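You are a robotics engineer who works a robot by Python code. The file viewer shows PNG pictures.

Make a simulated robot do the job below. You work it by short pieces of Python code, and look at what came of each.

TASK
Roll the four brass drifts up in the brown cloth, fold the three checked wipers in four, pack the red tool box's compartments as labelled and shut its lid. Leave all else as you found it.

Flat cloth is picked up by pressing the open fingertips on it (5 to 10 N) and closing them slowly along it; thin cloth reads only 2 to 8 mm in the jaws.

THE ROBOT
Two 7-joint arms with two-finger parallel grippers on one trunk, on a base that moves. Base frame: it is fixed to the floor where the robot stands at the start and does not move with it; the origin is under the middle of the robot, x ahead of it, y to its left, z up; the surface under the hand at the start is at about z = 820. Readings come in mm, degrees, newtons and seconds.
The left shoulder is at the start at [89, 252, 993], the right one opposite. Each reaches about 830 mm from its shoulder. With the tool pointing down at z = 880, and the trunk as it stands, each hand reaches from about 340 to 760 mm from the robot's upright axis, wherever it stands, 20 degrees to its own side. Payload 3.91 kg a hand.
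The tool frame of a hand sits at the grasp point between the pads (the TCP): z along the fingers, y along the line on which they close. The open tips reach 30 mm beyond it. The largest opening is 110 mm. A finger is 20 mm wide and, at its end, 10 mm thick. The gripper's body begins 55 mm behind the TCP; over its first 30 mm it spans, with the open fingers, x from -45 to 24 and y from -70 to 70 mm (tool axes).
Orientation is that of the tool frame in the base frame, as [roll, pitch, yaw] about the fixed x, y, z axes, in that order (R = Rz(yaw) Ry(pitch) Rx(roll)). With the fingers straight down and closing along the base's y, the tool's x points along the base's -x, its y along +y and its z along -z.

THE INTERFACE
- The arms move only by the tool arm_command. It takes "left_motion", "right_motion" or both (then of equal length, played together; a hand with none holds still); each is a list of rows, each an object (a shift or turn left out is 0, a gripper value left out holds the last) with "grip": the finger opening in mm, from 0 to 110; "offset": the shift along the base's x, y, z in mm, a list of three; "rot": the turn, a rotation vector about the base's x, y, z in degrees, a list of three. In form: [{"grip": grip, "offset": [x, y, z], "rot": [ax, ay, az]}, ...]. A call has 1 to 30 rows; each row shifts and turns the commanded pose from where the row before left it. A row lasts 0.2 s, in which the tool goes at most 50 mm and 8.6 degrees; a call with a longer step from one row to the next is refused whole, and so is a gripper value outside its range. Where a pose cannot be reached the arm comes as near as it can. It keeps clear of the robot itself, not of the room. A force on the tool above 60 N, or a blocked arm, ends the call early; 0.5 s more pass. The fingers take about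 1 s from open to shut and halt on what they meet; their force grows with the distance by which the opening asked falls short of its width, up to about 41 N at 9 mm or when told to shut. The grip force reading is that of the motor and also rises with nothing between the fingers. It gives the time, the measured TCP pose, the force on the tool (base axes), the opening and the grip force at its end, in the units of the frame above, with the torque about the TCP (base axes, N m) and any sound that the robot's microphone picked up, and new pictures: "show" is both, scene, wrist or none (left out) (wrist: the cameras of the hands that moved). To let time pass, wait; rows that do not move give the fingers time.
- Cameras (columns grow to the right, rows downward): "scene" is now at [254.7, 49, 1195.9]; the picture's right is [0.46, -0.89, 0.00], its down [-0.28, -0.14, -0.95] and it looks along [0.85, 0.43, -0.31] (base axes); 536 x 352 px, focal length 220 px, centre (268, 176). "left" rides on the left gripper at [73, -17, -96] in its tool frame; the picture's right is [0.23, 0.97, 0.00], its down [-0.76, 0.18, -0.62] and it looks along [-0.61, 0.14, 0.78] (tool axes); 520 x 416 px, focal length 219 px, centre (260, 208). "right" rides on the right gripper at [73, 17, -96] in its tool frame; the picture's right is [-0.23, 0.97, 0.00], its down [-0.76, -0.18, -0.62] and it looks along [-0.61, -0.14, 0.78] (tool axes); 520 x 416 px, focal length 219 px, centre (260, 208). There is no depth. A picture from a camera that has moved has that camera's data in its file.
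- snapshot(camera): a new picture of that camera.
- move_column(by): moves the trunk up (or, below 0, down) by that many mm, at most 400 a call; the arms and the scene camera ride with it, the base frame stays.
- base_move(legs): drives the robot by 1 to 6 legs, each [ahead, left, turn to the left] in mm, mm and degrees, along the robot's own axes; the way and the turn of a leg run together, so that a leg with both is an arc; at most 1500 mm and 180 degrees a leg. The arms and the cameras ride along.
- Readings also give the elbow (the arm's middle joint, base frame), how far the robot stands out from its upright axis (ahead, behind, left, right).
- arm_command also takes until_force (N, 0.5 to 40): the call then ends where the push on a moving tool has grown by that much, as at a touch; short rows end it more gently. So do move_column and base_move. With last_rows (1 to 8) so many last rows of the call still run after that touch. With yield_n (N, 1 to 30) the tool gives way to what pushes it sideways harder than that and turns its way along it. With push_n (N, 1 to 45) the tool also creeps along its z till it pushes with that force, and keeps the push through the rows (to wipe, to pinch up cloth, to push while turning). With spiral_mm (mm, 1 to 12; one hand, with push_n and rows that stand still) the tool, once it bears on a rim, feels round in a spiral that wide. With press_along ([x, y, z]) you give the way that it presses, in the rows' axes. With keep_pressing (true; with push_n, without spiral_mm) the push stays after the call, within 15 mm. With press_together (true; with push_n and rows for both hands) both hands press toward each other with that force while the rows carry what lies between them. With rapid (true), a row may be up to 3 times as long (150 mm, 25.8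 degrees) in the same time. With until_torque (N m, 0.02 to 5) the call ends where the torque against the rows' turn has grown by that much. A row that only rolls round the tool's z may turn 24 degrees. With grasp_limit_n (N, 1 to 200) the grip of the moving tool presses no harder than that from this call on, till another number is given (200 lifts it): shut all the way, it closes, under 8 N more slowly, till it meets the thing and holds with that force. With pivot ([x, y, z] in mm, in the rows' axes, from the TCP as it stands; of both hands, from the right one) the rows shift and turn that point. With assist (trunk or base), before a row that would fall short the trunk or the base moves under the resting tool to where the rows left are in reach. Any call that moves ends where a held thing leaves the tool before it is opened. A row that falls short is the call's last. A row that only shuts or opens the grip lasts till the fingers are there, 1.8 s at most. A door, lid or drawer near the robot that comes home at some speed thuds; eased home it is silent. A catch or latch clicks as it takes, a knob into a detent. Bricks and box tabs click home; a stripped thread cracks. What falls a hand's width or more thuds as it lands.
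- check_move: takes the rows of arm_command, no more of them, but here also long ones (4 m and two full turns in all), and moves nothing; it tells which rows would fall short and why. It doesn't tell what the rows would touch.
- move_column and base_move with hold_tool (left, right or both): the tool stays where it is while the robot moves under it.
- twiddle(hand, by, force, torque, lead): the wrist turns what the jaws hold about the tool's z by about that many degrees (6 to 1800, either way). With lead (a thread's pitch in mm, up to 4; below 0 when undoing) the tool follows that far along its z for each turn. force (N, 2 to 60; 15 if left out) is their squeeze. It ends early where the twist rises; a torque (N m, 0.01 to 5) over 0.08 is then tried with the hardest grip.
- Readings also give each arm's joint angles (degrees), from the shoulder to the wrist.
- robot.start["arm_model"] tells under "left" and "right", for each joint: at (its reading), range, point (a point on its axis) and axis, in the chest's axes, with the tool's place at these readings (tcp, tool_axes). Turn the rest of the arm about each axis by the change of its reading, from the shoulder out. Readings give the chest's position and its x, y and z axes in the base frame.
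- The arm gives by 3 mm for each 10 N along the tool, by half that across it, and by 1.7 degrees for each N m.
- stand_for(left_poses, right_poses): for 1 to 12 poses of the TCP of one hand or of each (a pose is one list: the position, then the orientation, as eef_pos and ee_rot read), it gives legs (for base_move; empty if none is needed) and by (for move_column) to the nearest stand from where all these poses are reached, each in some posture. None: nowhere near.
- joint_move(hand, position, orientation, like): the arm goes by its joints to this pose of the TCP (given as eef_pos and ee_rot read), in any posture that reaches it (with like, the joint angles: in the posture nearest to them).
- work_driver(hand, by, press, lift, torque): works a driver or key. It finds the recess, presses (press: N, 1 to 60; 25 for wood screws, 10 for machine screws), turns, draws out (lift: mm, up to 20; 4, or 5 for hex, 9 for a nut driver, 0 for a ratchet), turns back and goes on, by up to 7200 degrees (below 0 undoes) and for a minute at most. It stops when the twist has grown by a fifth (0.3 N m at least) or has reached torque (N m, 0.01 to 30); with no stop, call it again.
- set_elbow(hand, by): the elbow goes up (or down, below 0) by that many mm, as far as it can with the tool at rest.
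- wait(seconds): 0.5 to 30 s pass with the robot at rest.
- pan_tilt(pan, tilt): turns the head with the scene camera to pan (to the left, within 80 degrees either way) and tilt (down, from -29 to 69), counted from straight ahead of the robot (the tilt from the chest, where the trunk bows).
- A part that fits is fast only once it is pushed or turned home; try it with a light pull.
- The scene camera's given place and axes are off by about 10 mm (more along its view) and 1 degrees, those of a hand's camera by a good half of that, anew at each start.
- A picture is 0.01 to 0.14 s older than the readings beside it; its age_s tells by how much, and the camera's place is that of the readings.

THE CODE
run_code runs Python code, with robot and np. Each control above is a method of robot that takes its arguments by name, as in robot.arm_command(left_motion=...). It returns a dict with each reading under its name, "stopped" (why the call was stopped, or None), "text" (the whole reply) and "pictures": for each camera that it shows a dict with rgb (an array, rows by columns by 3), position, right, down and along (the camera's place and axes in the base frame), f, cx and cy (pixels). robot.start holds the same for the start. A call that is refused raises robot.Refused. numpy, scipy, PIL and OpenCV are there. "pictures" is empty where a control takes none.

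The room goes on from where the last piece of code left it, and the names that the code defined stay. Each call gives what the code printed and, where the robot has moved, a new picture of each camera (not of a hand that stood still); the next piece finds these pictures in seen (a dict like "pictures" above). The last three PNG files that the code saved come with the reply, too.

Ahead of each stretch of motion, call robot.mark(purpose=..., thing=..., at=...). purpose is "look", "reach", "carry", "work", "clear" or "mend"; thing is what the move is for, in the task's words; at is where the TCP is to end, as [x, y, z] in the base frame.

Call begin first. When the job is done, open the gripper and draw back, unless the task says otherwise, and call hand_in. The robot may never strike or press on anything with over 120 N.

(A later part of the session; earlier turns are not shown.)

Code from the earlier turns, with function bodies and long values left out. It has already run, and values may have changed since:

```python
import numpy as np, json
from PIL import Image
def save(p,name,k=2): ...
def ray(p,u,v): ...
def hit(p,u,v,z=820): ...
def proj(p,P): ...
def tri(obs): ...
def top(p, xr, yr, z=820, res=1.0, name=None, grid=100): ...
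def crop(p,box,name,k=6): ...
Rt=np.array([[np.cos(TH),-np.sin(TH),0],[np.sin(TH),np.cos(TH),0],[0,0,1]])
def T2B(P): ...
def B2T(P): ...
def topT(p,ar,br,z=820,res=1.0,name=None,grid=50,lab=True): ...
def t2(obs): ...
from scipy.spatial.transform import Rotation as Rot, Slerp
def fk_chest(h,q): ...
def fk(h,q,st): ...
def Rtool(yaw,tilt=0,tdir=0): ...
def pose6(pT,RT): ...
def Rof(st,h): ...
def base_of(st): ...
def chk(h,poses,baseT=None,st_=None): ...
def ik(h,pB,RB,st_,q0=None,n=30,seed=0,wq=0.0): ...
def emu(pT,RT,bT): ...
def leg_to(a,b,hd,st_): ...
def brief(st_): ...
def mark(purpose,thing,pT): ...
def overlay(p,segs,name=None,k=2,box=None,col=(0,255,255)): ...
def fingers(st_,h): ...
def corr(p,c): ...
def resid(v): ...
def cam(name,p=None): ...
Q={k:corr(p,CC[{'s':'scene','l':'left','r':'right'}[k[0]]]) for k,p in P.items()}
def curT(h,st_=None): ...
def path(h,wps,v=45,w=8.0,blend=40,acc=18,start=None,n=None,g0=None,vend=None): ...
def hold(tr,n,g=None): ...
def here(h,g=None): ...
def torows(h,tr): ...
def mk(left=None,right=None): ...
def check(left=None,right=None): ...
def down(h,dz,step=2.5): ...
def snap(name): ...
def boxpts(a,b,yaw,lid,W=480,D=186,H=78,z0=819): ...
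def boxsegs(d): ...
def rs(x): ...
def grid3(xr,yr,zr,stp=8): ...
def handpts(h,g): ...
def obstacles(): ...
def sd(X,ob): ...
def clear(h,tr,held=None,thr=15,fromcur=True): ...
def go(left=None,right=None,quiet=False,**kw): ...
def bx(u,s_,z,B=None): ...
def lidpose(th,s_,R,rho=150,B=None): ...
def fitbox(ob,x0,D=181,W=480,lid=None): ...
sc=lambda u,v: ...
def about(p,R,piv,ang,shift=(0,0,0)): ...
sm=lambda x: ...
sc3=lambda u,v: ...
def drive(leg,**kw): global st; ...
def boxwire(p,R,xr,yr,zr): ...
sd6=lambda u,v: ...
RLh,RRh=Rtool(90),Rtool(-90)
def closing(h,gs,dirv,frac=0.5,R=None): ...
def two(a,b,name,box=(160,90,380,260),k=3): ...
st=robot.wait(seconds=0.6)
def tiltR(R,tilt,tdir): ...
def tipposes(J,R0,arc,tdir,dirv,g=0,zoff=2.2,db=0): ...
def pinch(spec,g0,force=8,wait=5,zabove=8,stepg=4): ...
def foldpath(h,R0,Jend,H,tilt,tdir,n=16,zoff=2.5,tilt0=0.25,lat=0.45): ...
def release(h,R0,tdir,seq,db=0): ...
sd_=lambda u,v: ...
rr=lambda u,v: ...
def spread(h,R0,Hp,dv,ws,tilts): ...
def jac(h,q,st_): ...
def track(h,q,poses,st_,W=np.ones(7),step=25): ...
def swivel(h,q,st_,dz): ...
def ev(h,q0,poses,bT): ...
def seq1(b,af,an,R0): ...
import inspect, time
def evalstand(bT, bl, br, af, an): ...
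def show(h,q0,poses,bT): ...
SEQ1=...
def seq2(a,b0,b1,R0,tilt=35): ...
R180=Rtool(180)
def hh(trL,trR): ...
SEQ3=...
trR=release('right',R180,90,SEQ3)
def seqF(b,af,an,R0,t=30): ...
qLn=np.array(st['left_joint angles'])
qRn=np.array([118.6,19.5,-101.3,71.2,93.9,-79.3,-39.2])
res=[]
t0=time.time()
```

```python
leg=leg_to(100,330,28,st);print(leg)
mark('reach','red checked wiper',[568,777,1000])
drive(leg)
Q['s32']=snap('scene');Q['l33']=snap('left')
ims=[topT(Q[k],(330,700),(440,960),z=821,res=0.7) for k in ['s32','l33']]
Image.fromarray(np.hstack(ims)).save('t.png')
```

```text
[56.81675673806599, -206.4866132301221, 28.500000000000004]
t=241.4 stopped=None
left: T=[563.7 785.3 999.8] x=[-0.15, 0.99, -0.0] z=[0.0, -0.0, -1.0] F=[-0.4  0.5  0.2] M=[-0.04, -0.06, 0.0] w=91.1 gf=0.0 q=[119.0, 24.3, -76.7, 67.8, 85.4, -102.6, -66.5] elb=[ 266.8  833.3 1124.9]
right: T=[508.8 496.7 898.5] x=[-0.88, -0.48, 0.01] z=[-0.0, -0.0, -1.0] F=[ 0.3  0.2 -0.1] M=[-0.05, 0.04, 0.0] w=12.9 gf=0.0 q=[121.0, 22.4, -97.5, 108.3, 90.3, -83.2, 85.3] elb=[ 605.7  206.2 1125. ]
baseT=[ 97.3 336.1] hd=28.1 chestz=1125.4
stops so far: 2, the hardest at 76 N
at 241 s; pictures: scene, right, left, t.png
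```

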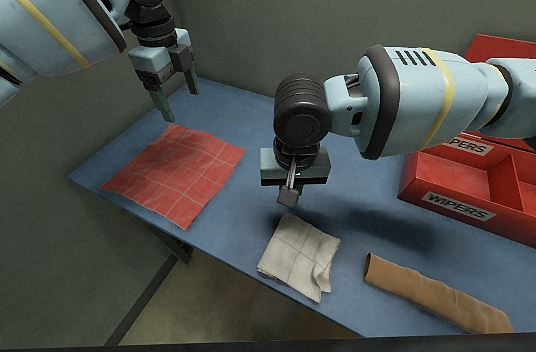

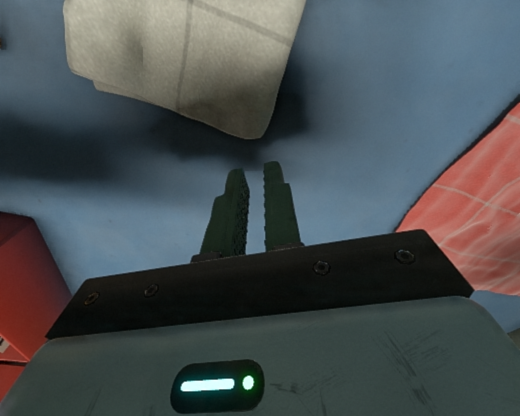

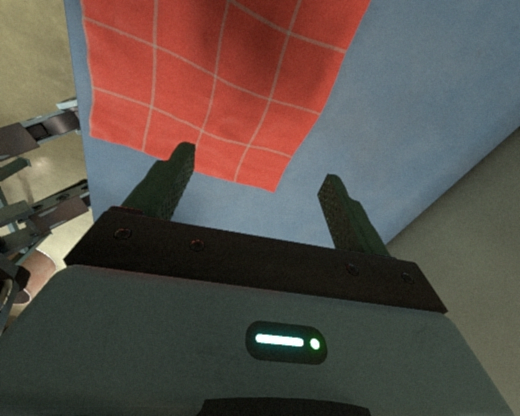

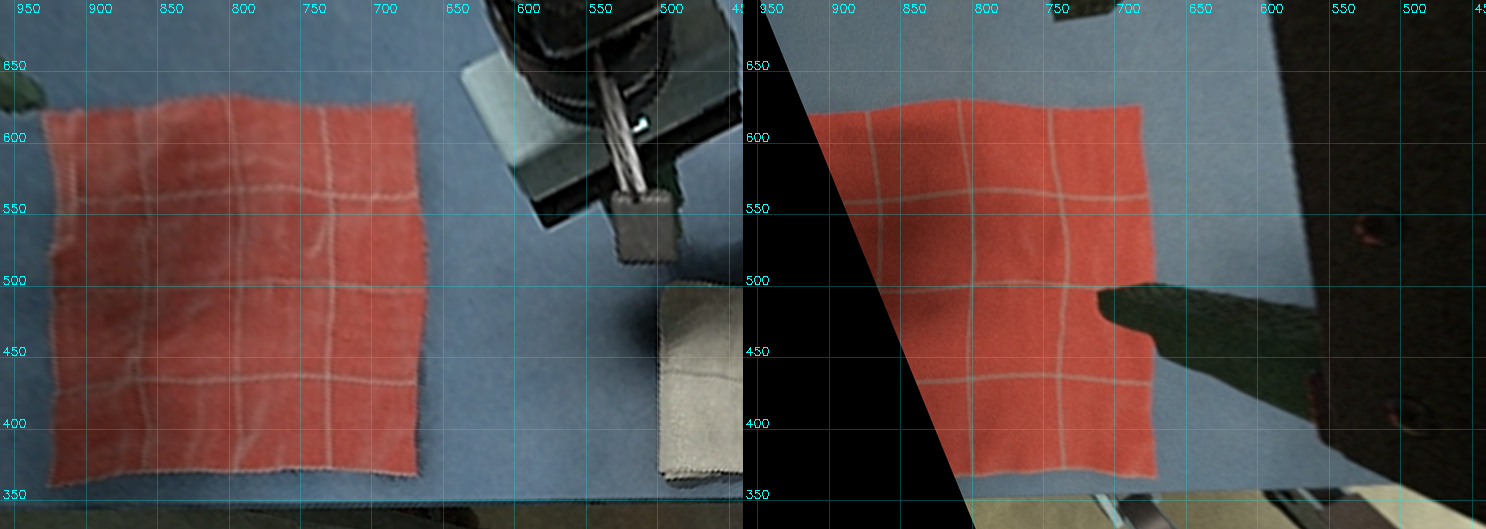

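```python
bT=(97.3,336.1,28.1)
trL=path('left',[([503,702,900],RLh,104),([497,693,856],RLh,104)],v=45)
trR=path('right',[([570,385,940],RRh,44)],v=45,w=8.3)
trL2=path('left',[([505,547,856],RLh,104)],v=25,acc=10,start=trL[-1][:2],g0=104)
print(len(trL),len(trR),hh(trL,trR),hh(trL2,[trR[-1]]));clear('left',trL);clear('right',trR)
o,el=ev('left',st['left_joint angles'],[(x[0],x[1]) for x in trL+trL2],bT);print('elbow b max',el[:,1].max(),min(x[2] for x in o))
if check(left=trL+trL2,right=trR) and el[:,1].max()<935:
    mark('reach','red checked wiper',[497,693,849])
    go(left=trL,right=trR)
    Q['l34']=snap('left');topT(Q['l34'],(350,650),(620,800),z=821,res=0.4,grid=20,name='t.png')
```

```text
7 10 [152, 143, 126, 119, 121, 134, 149, 167, 178, 182] [176, 161, 140, 119, 99, 79, 60, 50, 47]
left clearance: {'fing-table': (8.0, 7)}
right clearance: {}
elbow b max 854.7274770398217 13.122197098428487
rows 16 every row is in reach
t=243.7 stopped=None
left: T=[497.  692.3 856. ] x=[0.0, 1.0, 0.01] z=[0.0, 0.01, -1.0] F=[-0.3  0.2  0.5] M=[-0.01, -0.06, 0.0] w=104.9 gf=0.0 q=[104.1, 30.2, -82.5, 95.9, 77.4, -91.5, -53.6] elb=[ 232.8  851.4 1044.9]
right: T=[570.6 384.3 939.5] x=[0.0, -1.0, -0.0] z=[-0.0, 0.0, -1.0] F=[ 0.4 -0.1 -0.2] M=[0.0, 0.07, 0.01] w=43.9 gf=0.1 q=[124.6, 44.5, -94.8, 118.6, 93.5, -87.2, 11.8] elb=[ 604.3   77.3 1141.1]
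baseT=[ 97.6 335.8] hd=28.1 chestz=1126.0
left joints allow a turn about the tool's z of: [120.0, -230.0]
right joints allow a turn about the tool's z of: [160.0, -180.0]
stops so far: 2, the hardest at 76 N
at 244 s; pictures: scene, right, left, t.png
```

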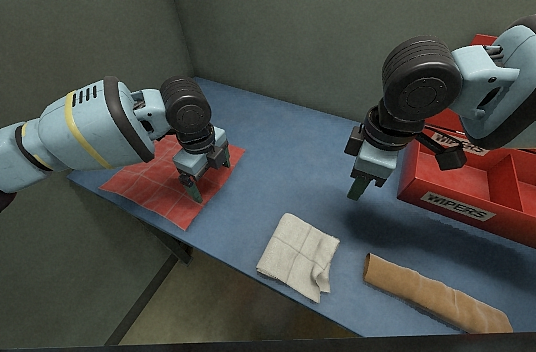

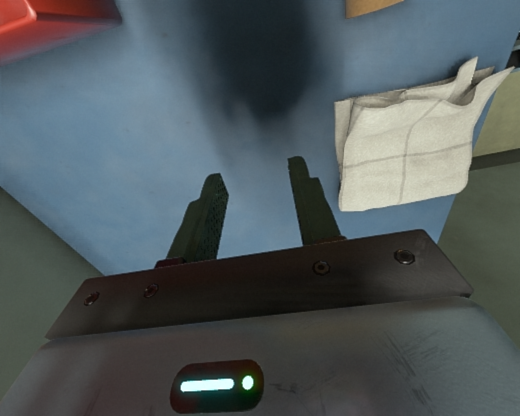

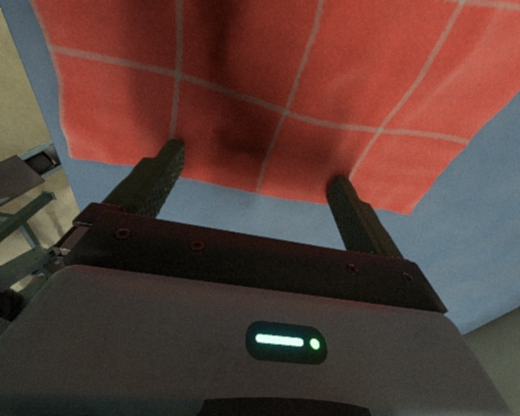

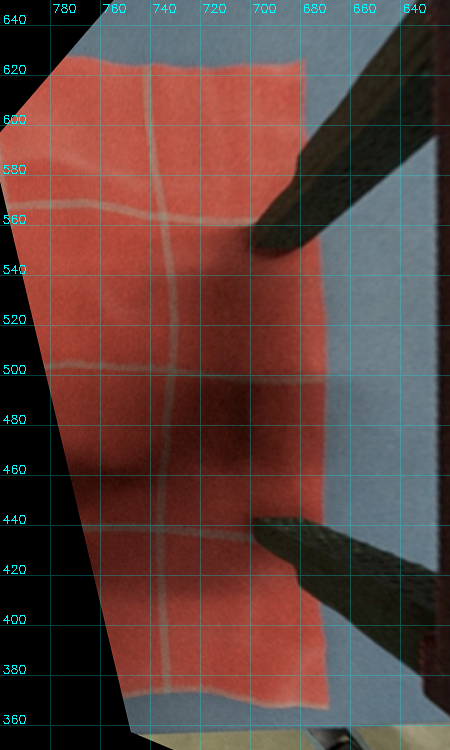

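```python
p0=np.array([497,693,853.])
tr=[(p0,RLh,104)]*5+path('left',[([505,547,853],RLh,104)],v=22,acc=8,start=(p0,RLh),g0=104)
mark('carry','red checked wiper',[505,547,849])
go(left=tr,push_n=4.5)
Q['s33']=snap('scene');Q['l35']=snap('left');Q['r37']=snap('right')
ims=[topT(Q[k],(330,700),(440,860),z=821,res=0.7) for k in ['s33','l35']]
Image.fromarray(np.hstack(ims)).save('t.png');crop(Q['r37'],(320,40,520,230),'r.png',4)
```

```text
t=247.2 stopped=None
left: T=[505.3 547.5 848.5] x=[-0.01, 1.0, -0.01] z=[-0.0, -0.01, -1.0] F=[-0.   1.7  5.4] M=[-0.02, 0.05, -0.02] w=104.3 gf=0.1 q=[101.7, 13.0, -83.5, 96.0, 74.2, -94.0, -36.3] elb=[ 299.1  777.5 1024. ]
right: T=[570.2 384.9 939.3] x=[0.0, -1.0, -0.0] z=[0.0, 0.0, -1.0] F=[ 0.3 -0.1 -0.2] M=[0.01, 0.05, 0.01] w=43.9 gf=0.0 q=[124.6, 44.4, -94.8, 118.6, 93.5, -87.3, 12.0] elb=[ 604.3   77.3 1141.1]
baseT=[ 97.6 335.8] hd=28.1 chestz=1126.0
left joints allow a turn about the tool's z of: [130.0, -220.0]
stops so far: 2, the hardest at 76 N
at 247 s; pictures: scene, left, t.png, r.png
```

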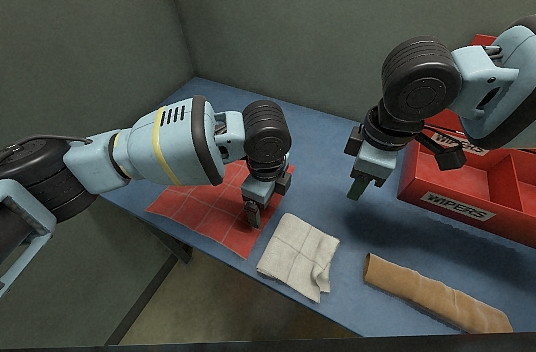

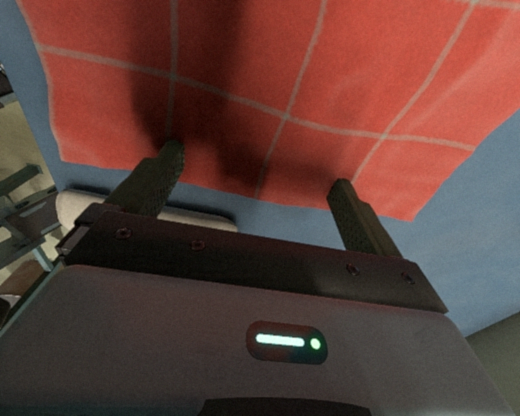

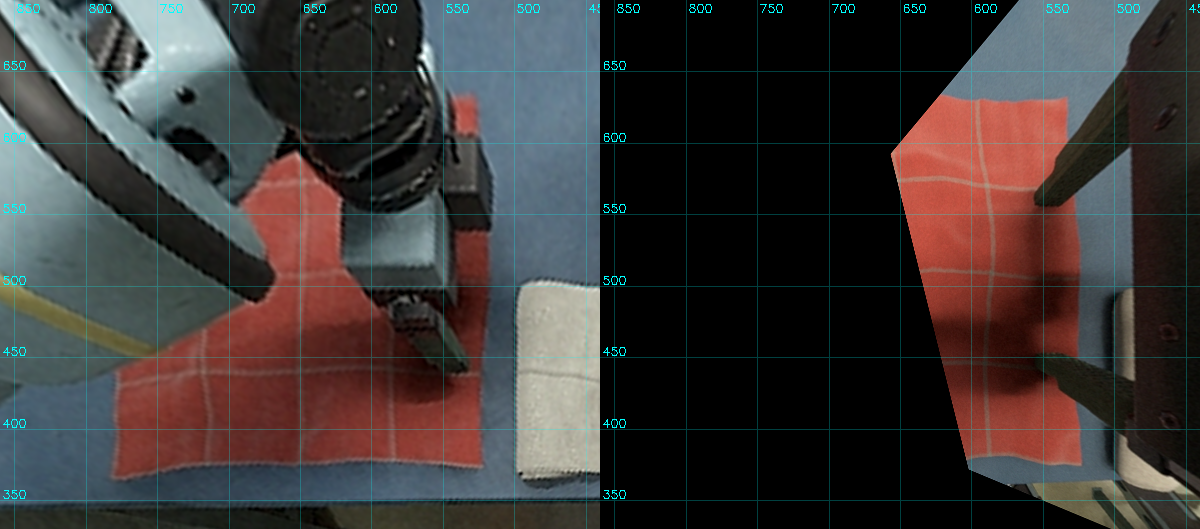

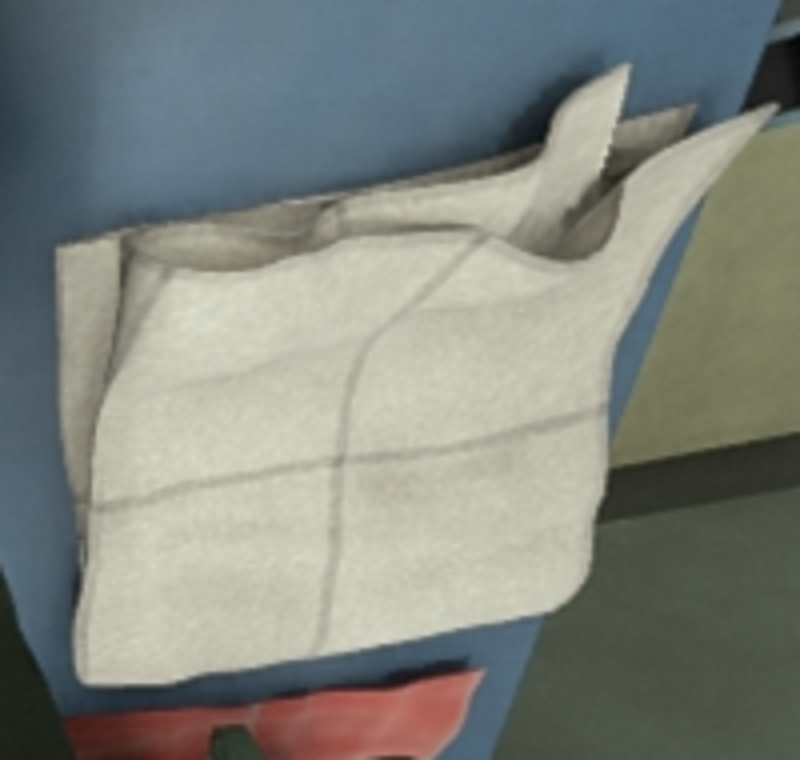

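```python
pL,_=curT('left')
trL=path('left',[(pL+[0,5,35],RLh,104),([598,750,895],RLh,44),([603,762,866],RLh,44)],v=45)
trR=path('right',[([600,535,915],RRh,44),([605,550,868],RRh,44)],v=30,n=len(trL))
print(len(trL),len(trR),hh(trL,trR));clear('left',trL);clear('right',trR)
o,el=ev('left',st['left_joint angles'],[(x[0],x[1]) for x in trL],bT);print('elbow b max',el[:,1].max(),min(x[2] for x in o))
if check(left=trL,right=trR) and el[:,1].max()<935:
    mark('reach','red checked wiper',[603,762,849])
    go(left=trL,right=trR)
    Q['l36']=snap('left');Q['r38']=snap('right');Q['s34']=snap('scene')
    a_=topT(Q['l36'],(560,660),(710,810),z=820.5,res=0.2,grid=10);b_=topT(Q['r38'],(560,660),(500,600),z=820.5,res=0.2,grid=10)
    Image.fromarray(np.hstack([a_,b_])).save('t.png')
    topT(Q['s34'],(330,700),(440,860),z=821,res=0.6,name='s.png')
```

```text
9 9 [37, 12, 18, 30, 42, 56, 77, 81, 82]
left clearance: {'fing-table': (12.1, 1)}
right clearance: {}
elbow b max 808.4843216931824 18.335587986265722
rows 9 every row is in reach
t=249.4 stopped=None
left: T=[602.4 761.6 864.4] x=[0.0, 1.0, 0.0] z=[0.0, 0.0, -1.0] F=[-0.3  0.2  0.2] M=[-0.01, -0.06, 0.0] w=44.2 gf=0.1 q=[107.7, 16.0, -79.7, 57.0, 77.1, -90.3, -78.3] elb=[ 296.3  795.6 1058.9]
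right: T=[605.4 549.9 867.9] x=[0.0, -1.0, 0.0] z=[-0.0, -0.0, -1.0] F=[ 0.2 -0.2  0.2] M=[0.02, 0.04, 0.0] w=43.9 gf=0.0 q=[116.3, 15.5, -96.8, 81.0, 89.1, -82.3, 3.8] elb=[ 596.4  244.5 1099.1]
baseT=[ 97.5 335.8] hd=28.1 chestz=1125.6
left joints allow a turn about the tool's z of: [90.0, -290.0]
right joints allow a turn about the tool's z of: [160.0, -170.0]
stops so far: 2, the hardest at 76 N
at 249 s; pictures: scene, right, left, t.png, s.png
```

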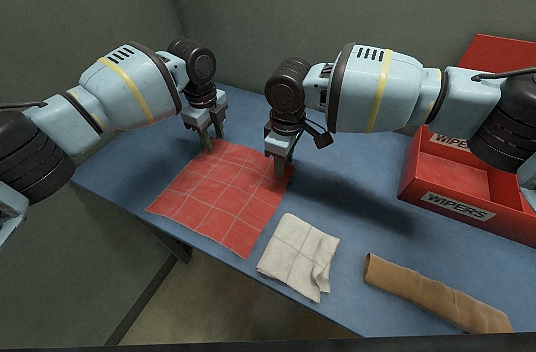

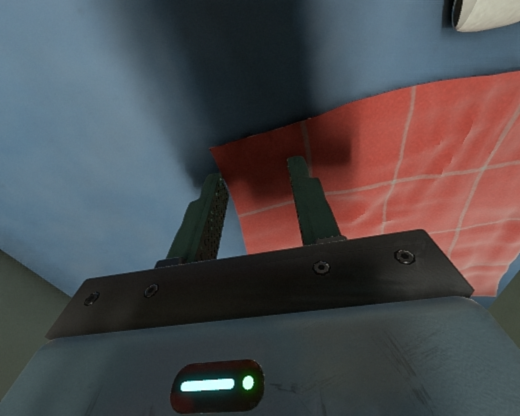

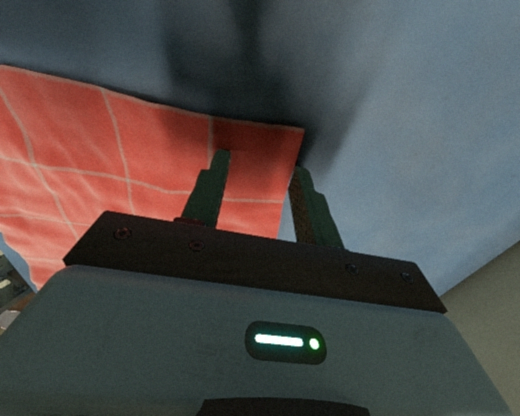

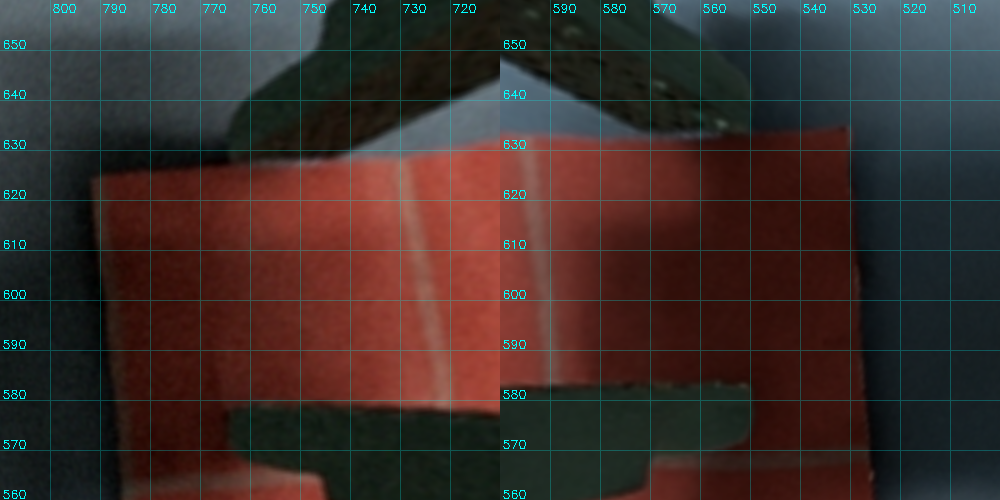

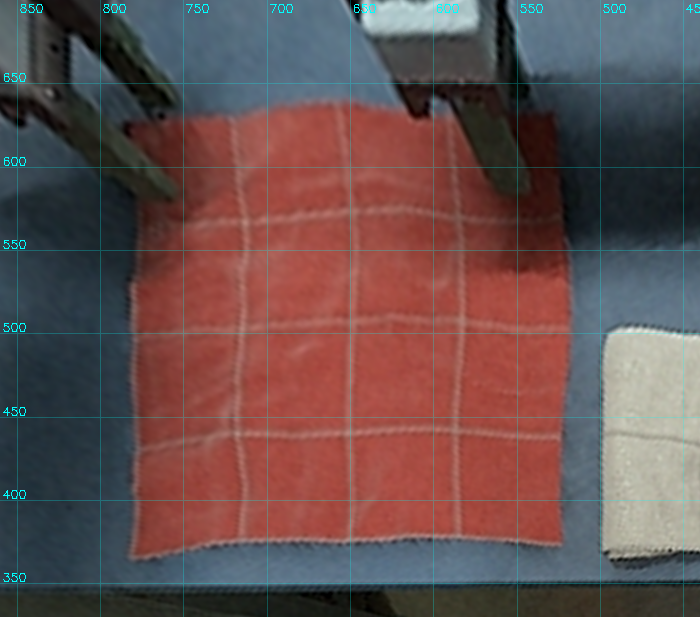

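```python
mark('work','red checked wiper',[580,767,849])
pinch({'left':((600,767),RLh,(-1,0,0)),'right':((606,552),RRh,(-1,0,0))},44,force=8.5)
Q['l37']=snap('left');Q['r39']=snap('right')
two(Q['l37'],Q['r39'],'t.png',(170,90,370,260),3)
```

```text
t=253.5 stopped=None
left: T=[582.2 766.1 848.7] x=[0.0, 1.0, 0.0] z=[0.01, -0.0, -1.0] F=[2.4 0.6 9. ] M=[-0.08, -0.05, -0.01] w=3.3 gf=5.2 q=[105.1, 20.5, -79.3, 64.0, 76.1, -89.3, -75.9] elb=[ 276.3  813.6 1047.1]
right: T=[586.9 552.  850.3] x=[-0.0, -1.0, -0.01] z=[0.01, 0.01, -1.0] F=[ 3.  -0.2  9.7] M=[-0.02, 0.01, 0.01] w=2.3 gf=40.4 q=[114.3, 15.0, -97.2, 83.6, 86.4, -81.1, 7.5] elb=[ 594.5  247.6 1088. ]
baseT=[ 97.6 335.8] hd=28.1 chestz=1125.7
left joints allow a turn about the tool's z of: [90.0, -290.0]
right joints allow a turn about the tool's z of: [160.0, -180.0]
stops so far: 2, the hardest at 76 N
at 254 s; pictures: scene, right, left, t.png
```

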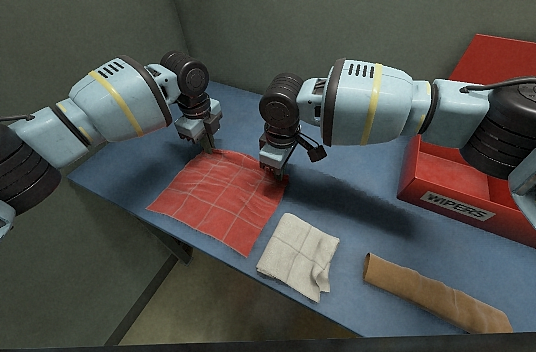

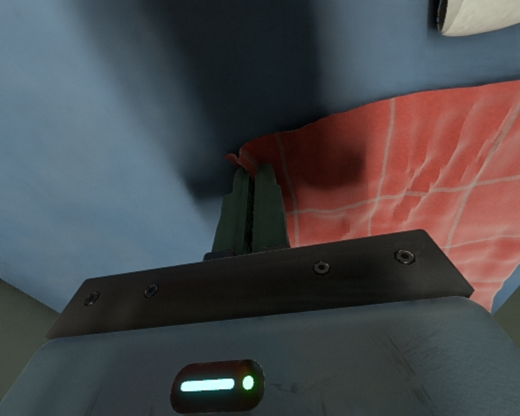

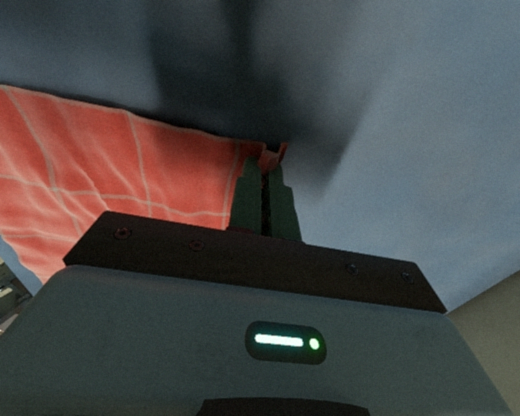

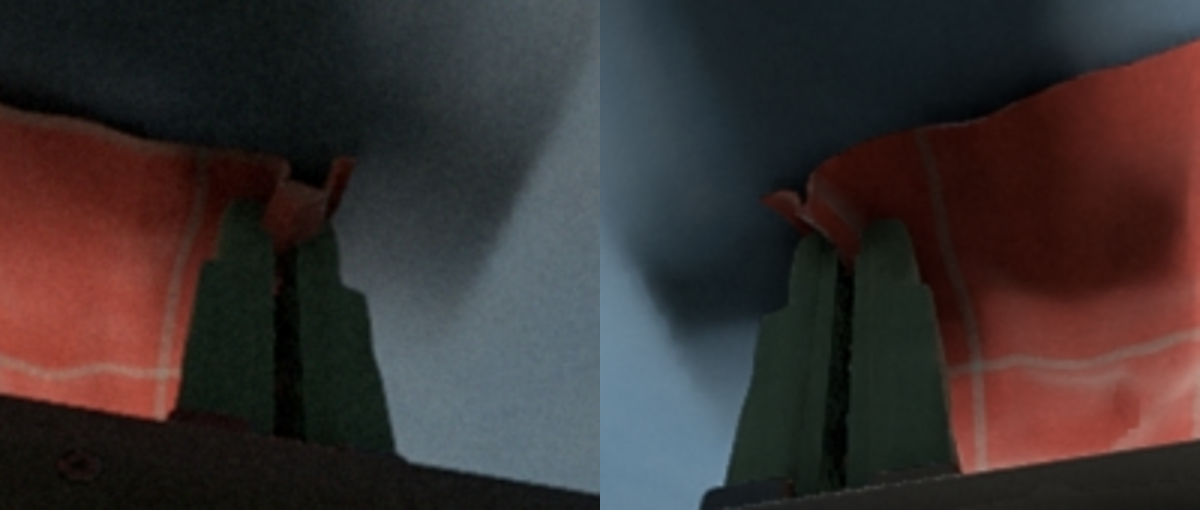

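```python
trL=here('left',0)+foldpath('left',RLh,[413,761,830],62,34,0);trR=here('right',0)+foldpath('right',RRh,[420,549,830.5],62,34,0)
clear('left',trL,thr=10);clear('right',trR,thr=10)
o,el=ev('left',st['left_joint angles'],[(x[0],x[1]) for x in trL],bT);print('elbow b max',el[:,1].max(),np.round(o[-1][0]),min(hh(trL,trR)))
if check(left=trL,right=trR) and el[:,1].max()<938:
    mark('work','red checked wiper',trL[-1][0])
    go(left=trL,right=trR)
    Q['s35']=snap('scene');Q['l38']=snap('left');Q['r40']=snap('right')
    ims=[topT(Q[k],(330,580),(480,830),z=824,res=0.6) for k in ['s35','l38','r40']]
    Image.fromarray(np.hstack(ims)).save('t.png')
```

```text
left clearance: {'fing-table': (0.6, 1)}
right clearance: {'fing-table': (2.2, 1)}
elbow b max 916.6787024102223 [ 86.  66. -75. 131.  49. -60. -48.] 82
rows 17 every row is in reach
t=257.4 stopped=None
left: T=[394.4 761.6 853.3] x=[0.0, 1.0, -0.0] z=[0.55, -0.0, -0.83] F=[0.  0.1 1. ] M=[-0.06, 0.1, -0.01] w=2.3 gf=40.8 q=[85.2, 67.2, -73.8, 130.9, 50.0, -59.9, -49.7] elb=[  20.6  911.4 1037.1]
right: T=[401.7 548.9 853.2] x=[-0.0, -1.0, 0.01] z=[0.55, -0.01, -0.83] F=[ 0.1 -0.3 -0.1] M=[0.0, 0.08, 0.03] w=2.3 gf=40.6 q=[121.8, -10.2, -110.5, 109.0, 69.0, -98.0, 59.5] elb=[ 522.1  371.7 1124. ]
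baseT=[ 97.6 335.8] hd=28.1 chestz=1125.8
left joints allow a turn about the tool's z of: [130.0, -300.0]
right joints allow a turn about the tool's z of: [120.0, -70.0]
stops so far: 2, the hardest at 76 N
at 258 s; pictures: scene, right, left, t.png
```

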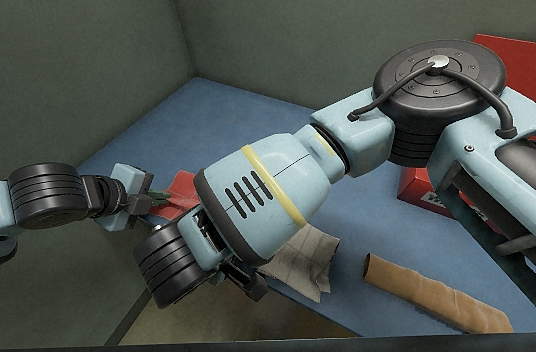

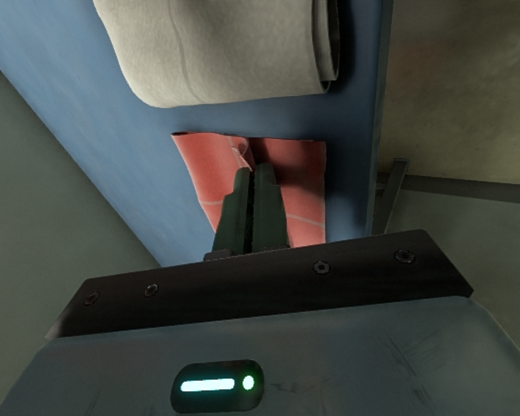

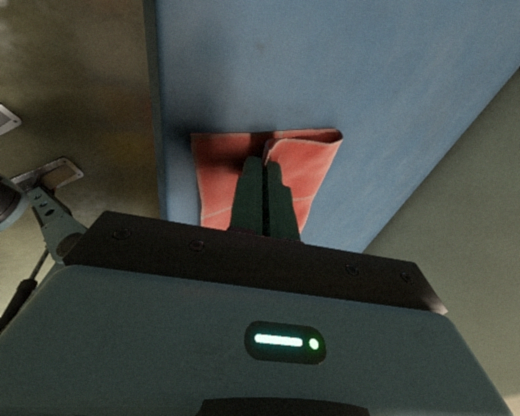

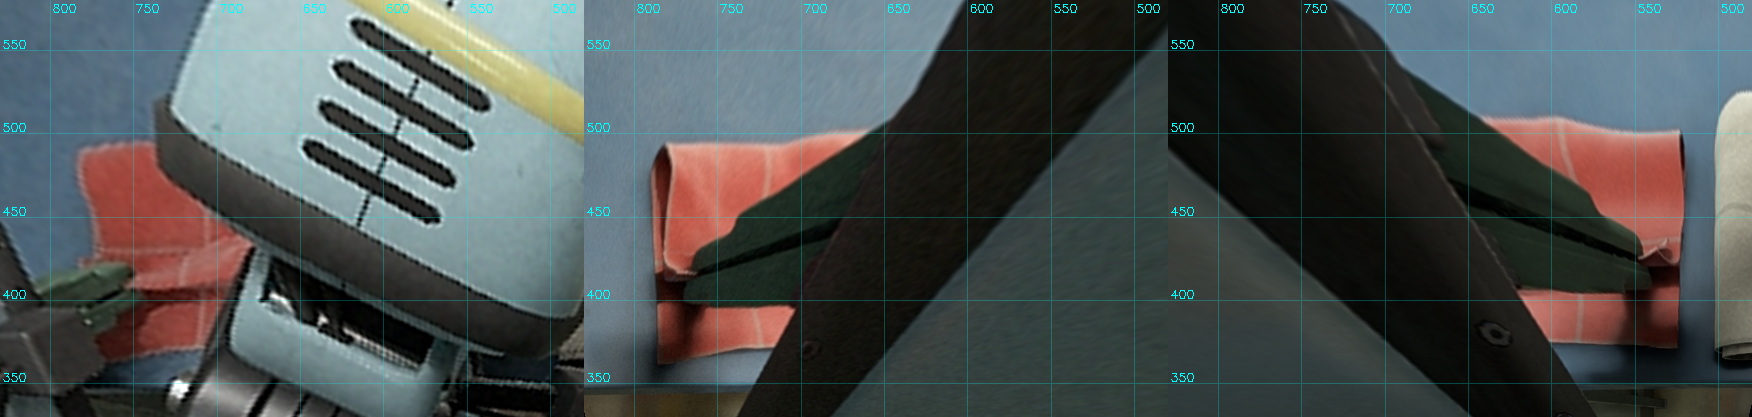

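```python
SEQ1b=[(x,z,min(t,34),g) for x,z,t,g in SEQ1]
trL=release('left',RLh,0,SEQ1b);trR=release('right',RRh,0,SEQ1b)
o,el=ev('left',st['left_joint angles'],[(x[0],x[1]) for x in trL],bT);print('elbow b max',el[:,1].max(),np.round(o[-1][0]),min(hh(trL,trR)))
for t in (35,28):
    print('left',t);show('left',o[-1][0],seq2(432,752,578,R180,t),bT)
if check(left=trL,right=trR) and el[:,1].max()<938:
    mark('clear','red checked wiper',trL[-1][0])
    go(left=trL,right=trR)
    Q['s36']=snap('scene');Q['l39']=snap('left');Q['r41']=snap('right')
    ims=[topT(Q[k],(330,580),(480,830),z=824,res=0.6) for k in ['s36','l39','r41']]
    Image.fromarray(np.hstack(ims)).save('t.png')
```

```text
elbow b max 916.1884912472894 [101.  57. -73. 123.  83. -97. -54.] 83
left 35
    [ 98.  44. -72. 107.  77. -98.  32.] [ 159.  891. 1035.] 17 0.0
    [ 95.  43. -73. 106.  74. -95.  32.] [ 156.  888. 1022.] 20 0.0
    [ 103.   29.  -77.  115.   72. -112.   53.] [ 234.  851. 1044.] 3 0.01
    [ 101.    5.  -93.  107.   61. -124.   70.] [ 320.  740. 1016.] -9 0.0
    [  93.   14.  -76.  113.   69. -105.   65.] [280. 777. 981.] 10 0.0
left 28
    [ 98.  44. -72. 107.  77. -98.  32.] [ 159.  891. 1035.] 17 0.0
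    [ 95.  43. -73. 106.  74. -95.  32.] [ 156.  888. 1022.] 20 0.0
    [ 103.   30.  -76.  115.   73. -110.   52.] [ 229.  854. 1043.] 5 0.0
    [ 100.    8.  -90.  109.   63. -120.   69.] [ 310.  755. 1015.] -5 0.0
    [  93.   14.  -77.  113.   70. -105.   65.] [281. 778. 984.] 10 0.0
rows 11 every row is in reach
t=265.3 stopped=None
left: T=[353.5 761.9 905.3] x=[-0.0, 1.0, 0.0] z=[-0.0, 0.0, -1.0] F=[-0.3  0.6  0.2] M=[-0.07, -0.06, 0.0] w=24.4 gf=0.0 q=[101.4, 57.8, -73.3, 123.1, 83.4, -96.7, -54.4] elb=[  86.7  914.6 1063. ]
right: T=[361.3 548.3 907.6] x=[-0.0, -1.0, -0.0] z=[0.0, -0.0, -1.0] F=[ 0.4 -0.   0.2] M=[-0.03, 0.06, 0.0] w=24.4 gf=0.1 q=[117.7, 2.1, -92.2, 110.6, 88.3, -88.3, 46.8] elb=[ 564.5  316.2 1107.9]
baseT=[ 97.6 335.8] hd=28.1 chestz=1124.3
left joints allow a turn about the tool's z of: [110.0, -230.0]
right joints allow a turn about the tool's z of: [120.0, -210.0]
stops so far: 2, the hardest at 76 N
at 265 s; pictures: scene, right, left, t.png
```

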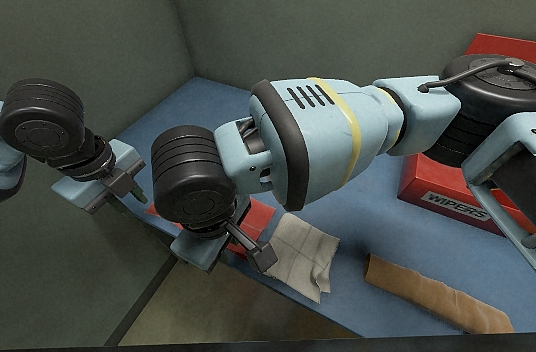

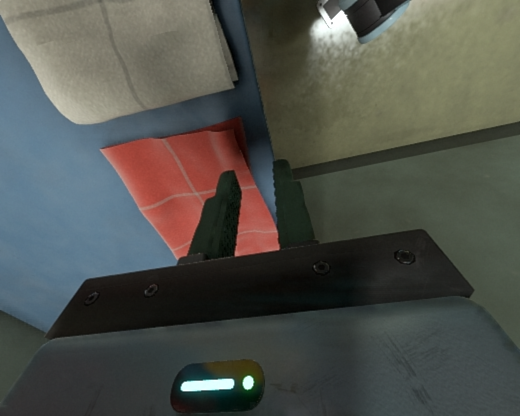

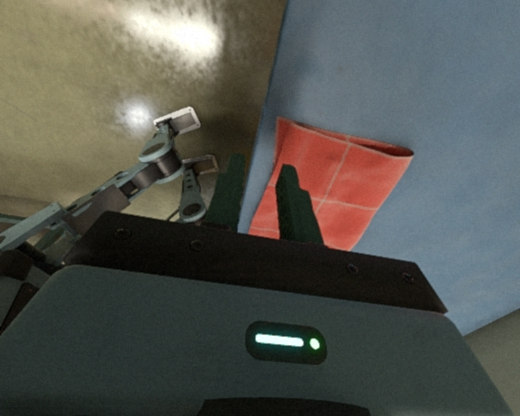

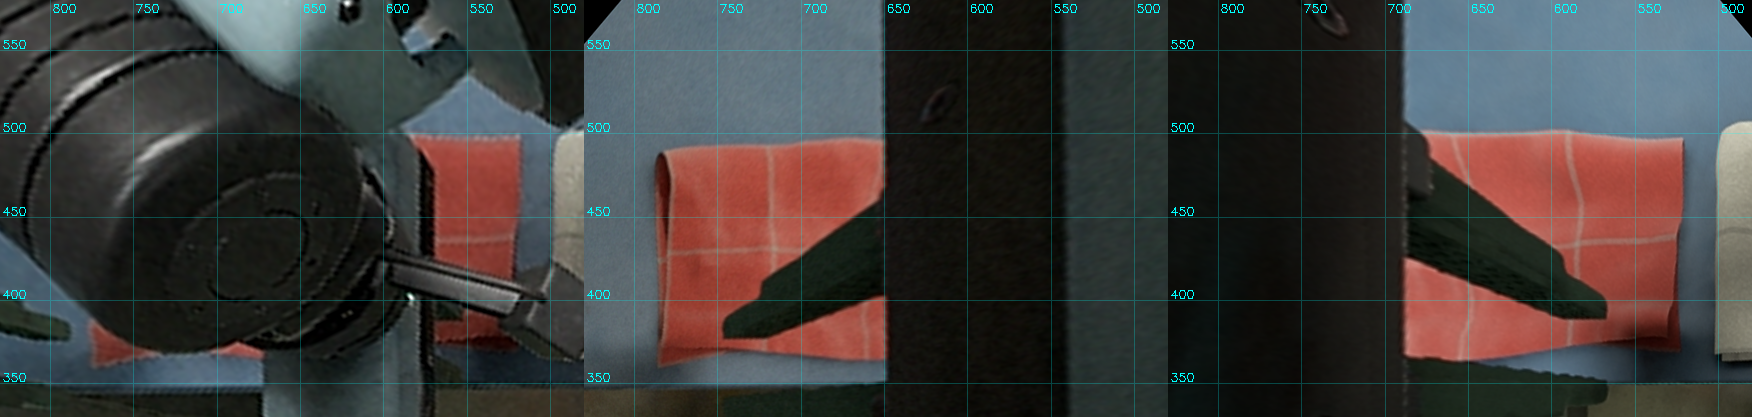

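```python
for t in (34,28,22):
    ps=[([430,750,880],R180),([430,735,851],R180),([430,700,895],tiltR(R180,t*.1,90)),([430,655,912],tiltR(R180,t*.4,90)),([430,600,890],tiltR(R180,t*.85,90)),([430,578-30*np.sin(np.radians(t)),857],tiltR(R180,t,90)),([430,545,886],tiltR(R180,t,90))]
    print(t,chk('left',ps)['text'])
    show('left',st['left_joint angles'],ps[-2:],bT)
```

```text
34 left hand would fall short: row 5, 6, 7 (row 5: the arm would meet the other arm; short by 52.0 mm and 14.0 degrees; no clear posture reaches the last pose from here; it does with the base -200.0 mm ahead and 0.0 to the left; with assist the robot looks for a place from which the rows are in reach)
    [  92.    5.  -84.  108.   51. -132.   64.] [303. 733. 970.] -17 0.0
    [  93.    2.  -81.  108.   54. -136.   65.] [314. 717. 978.] -21 0.0
28 left hand would fall short: row 5, 6, 7 (row 5: the arm would meet the other arm; short by 46.0 mm and 9.0 degrees; no clear posture reaches the last pose from here; it does with the base -200.0 mm ahead and 0.0 to the left; with assist the robot looks for a place from which the rows are in reach)
    [  93.    8.  -83.  110.   55. -127.   64.] [297. 749. 976.] -12 0.01
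    [  94.    5.  -80.  110.   58. -131.   67.] [310. 732. 984.] -16 0.0
22 left hand would fall short: row 5, 6, 7 (row 5: the arm would meet the other arm; short by 40.0 mm and 7.0 degrees; no clear posture reaches the last pose from here; it does with the base -71.0 mm ahead and -71.0 to the left and the trunk moved by -150.0; with assist the robot looks for a place from which the rows are in reach)
    [  94.   11.  -81.  111.   59. -122.   64.] [289. 765. 982.] -7 0.0
    [  95.    7.  -79.  111.   62. -126.   67.] [305. 747. 990.] -11 0.01
at 265 s; pictures: scene
```

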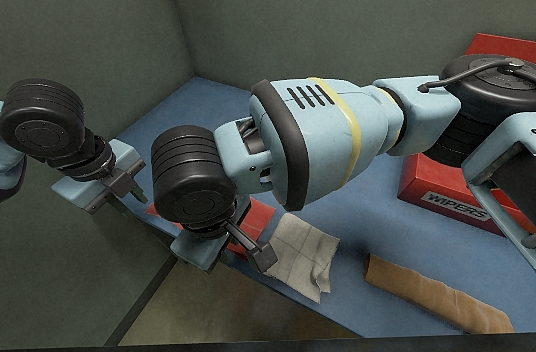

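```python
def chk2(L,R_):
    n=max(len(L),len(R_));L=L+[L[-1]]*(n-len(L));R_=R_+[R_[-1]]*(n-len(R_));a={}
    for h,ps in (('left',L),('right',R_)):
        p=np.array(st[h+'_eef_pos']);R=Rof(st,h);rows=[]
        for pT,RT in ps:
            P_=T2B(pT);Rn=Rt@RT;rows.append({'offset':[float(v) for v in P_-p],'rot':[float(v) for v in Rot.from_matrix(Rn@R.T).as_rotvec(degrees=True)]});p=P_;R=Rn
        a[h+'_motion']=rows
    return robot.check_move(**a)['text']
def fs(t): return [([430,750,880],R180),([430,735,851],R180),([430,700,895],tiltR(R180,t*.1,90)),([430,655,912],tiltR(R180,t*.4,90)),([430,600,890],tiltR(R180,t*.85,90)),([430,578-30*np.sin(np.radians(t)),857],tiltR(R180,t,90)),([430,545,886],tiltR(R180,t,90))]
for t in (34,26,18):
    print('L',t,chk2(fs(t),[([600,250,1000],Rtool(220))]))
print('R',chk2([([560,840,1000],Rtool(110))],[([400,600,907],Rtool(230))]+fs(34)))
show('right',st['right_joint angles'],fs(34),bT);show('left',st['left_joint angles'],[([450,800,960],Rtool(100)),([560,840,1000],Rtool(110))],bT)
```

```text
L 34 every row is in reach
L 26 every row is in reach
L 18 every row is in reach
R right hand would fall short: row 2, 3, 4 (row 2: the arm would meet the robot's body; short by 57.0 mm and 19.0 degrees; another posture of the arm reaches the last pose; with assist the robot looks for a place from which the rows are in reach)
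    [113. -29. -93.  37.  87. -86.  95.] [ 428.  442. 1091.] -6 0.0
    [110. -25. -95.  45.  86. -84.  99.] [ 448.  429. 1075.] -2 0.0
    [115. -14. -92.  68.  86. -85. 109.] [ 504.  389. 1097.] 9 0.0
    [116.   0. -91.  91.  80. -78. 120.] [ 555.  328. 1101.] 23 0.0
    [111.  16. -93. 114.  62. -66. 131.] [ 591.  245. 1071.] 30 0.0
    [105.  24. -97. 123.  50. -61. 135.] [ 597.  197. 1041.] 21 0.0
    [108.  26. -95. 127.  54. -63. 136.] [ 603.  183. 1059.] 17 0.0
    [ 109.   44.  -72.   99.   85. -103.  -55.] [ 164.  898. 1086.] 12 0.0
    [ 118.   26.  -73.   61.   81. -104.  -64.] [ 259.  841. 1121.] 11 0.0
at 265 s; pictures: scene
```

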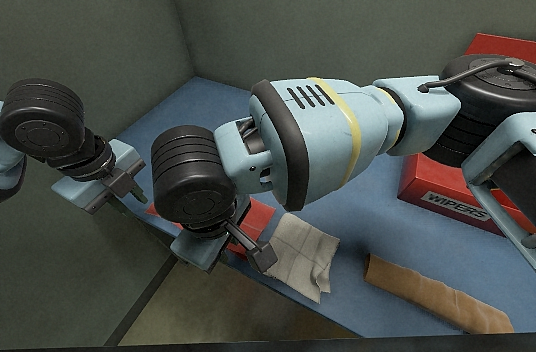

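```python
trL=path('left',[([415,755,900],Rtool(165),46),([430,752,866],R180,46)],v=45,w=8.3)
trR=path('right',[([600,290,1000],Rtool(215),46)],v=45,w=8.3)
print(len(trL),len(trR),hh(trL,trR));clear('left',trL);clear('right',trR)
o,el=ev('left',st['left_joint angles'],[(x[0],x[1]) for x in trL],bT);print('elbow b max',el[:,1].max(),min(x[2] for x in o))
if check(left=trL,right=trR) and el[:,1].max()<935 and min(hh(trL,trR))>25:
    mark('reach','red checked wiper',[430,752,850])
    go(left=trL,right=trR)
    Q['l40']=snap('left');Q['s37']=snap('scene')
    a_=topT(Q['l40'],(345,515),(690,830),z=822.5,res=0.3,grid=10);b_=topT(Q['s37'],(345,515),(480,830),z=822.5,res=0.3,grid=20)
    Image.fromarray(np.hstack([a_,b_])).save('t.png')
```

```text
14 11 [90, 107, 137, 163, 190, 220, 253, 288, 325, 344, 348, 346, 347, 347]
left clearance: {}
right clearance: {}
elbow b max 916.1551394075967 16.540829997508297
rows 14 every row is in reach
t=268.4 stopped=None
left: T=[430.4 751.5 866. ] x=[-1.0, -0.01, 0.0] z=[0.0, -0.0, -1.0] F=[-0.2  0.3  0.5] M=[-0.04, -0.03, 0.0] w=46.2 gf=0.1 q=[96.9, 44.4, -72.6, 107.5, 76.0, -96.2, 32.2] elb=[ 155.1  889.  1030. ]
right: T=[ 600.4  290.  1000.1] x=[-0.82, -0.58, 0.0] z=[-0.0, -0.0, -1.0] F=[ 0.1 -0.   0.2] M=[0.0, 0.03, 0.0] w=44.2 gf=0.1 q=[125.7, 60.9, -84.6, 122.2, 99.4, -98.2, 55.1] elb=[ 572.5  -13.5 1142.9]
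baseT=[ 97.5 335.8] hd=28.1 chestz=1126.1
left joints allow a turn about the tool's z of: [200.0, -140.0]
right joints allow a turn about the tool's z of: [110.0, -220.0]
stops so far: 2, the hardest at 76 N
at 268 s; pictures: scene, right, left, t.png
```

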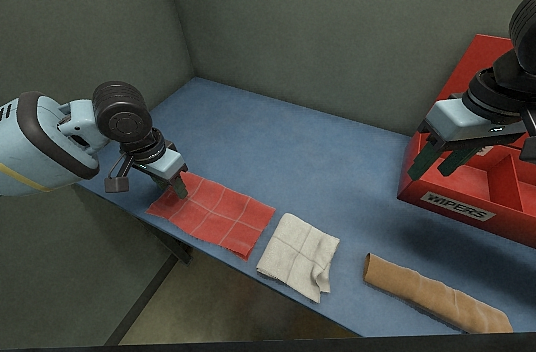

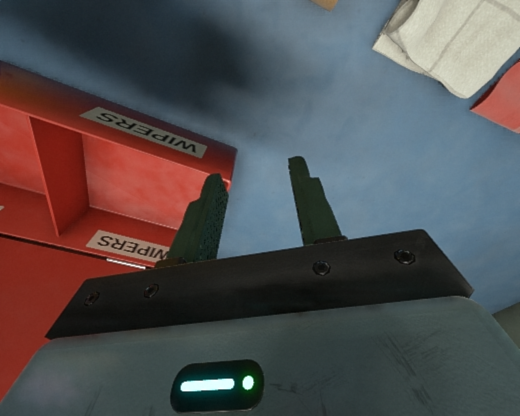

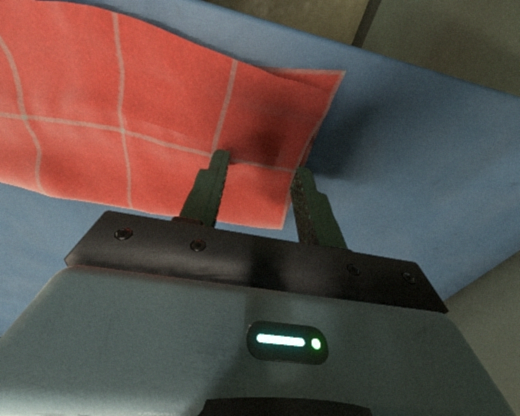

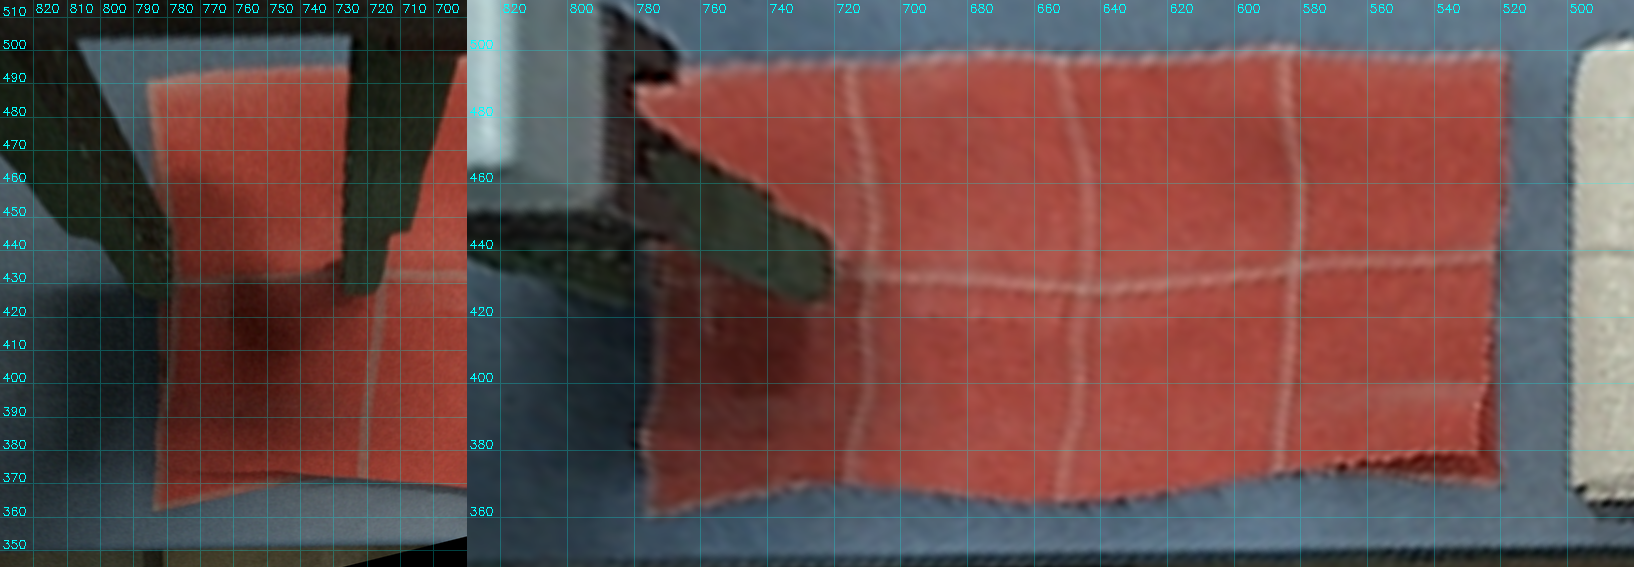

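```python
mark('work','red checked wiper',[430,728,850])
pinch({'left':((430,748.5),R180,(0,-1,0))},46,force=9,zabove=9)
Q['l41']=snap('left');crop(Q['l41'],(150,10,400,260),'t.png',3)
```

```text
t=272.6 stopped=None
left: T=[430.5 728.7 849.4] x=[-1.0, 0.0, -0.01] z=[0.01, 0.01, -1.0] F=[0.4 3.1 9.4] M=[0.03, 0.04, 0.0] w=8.6 gf=36.2 q=[95.0, 42.2, -73.7, 109.1, 73.2, -95.6, 35.3] elb=[ 163.5  882.7 1017.8]
right: T=[ 600.   289.9 1000.1] x=[-0.82, -0.58, 0.0] z=[-0.0, -0.0, -1.0] F=[0.2 0.  0.2] M=[-0.01, 0.04, 0.01] w=44.2 gf=0.0 q=[125.7, 60.9, -84.6, 122.2, 99.4, -98.1, 55.1] elb=[ 572.5  -13.5 1142.9]
baseT=[ 97.6 335.8] hd=28.1 chestz=1126.2
left joints allow a turn about the tool's z of: [210.0, -140.0]
stops so far: 2, the hardest at 76 N
at 273 s; pictures: scene, left, t.png
```

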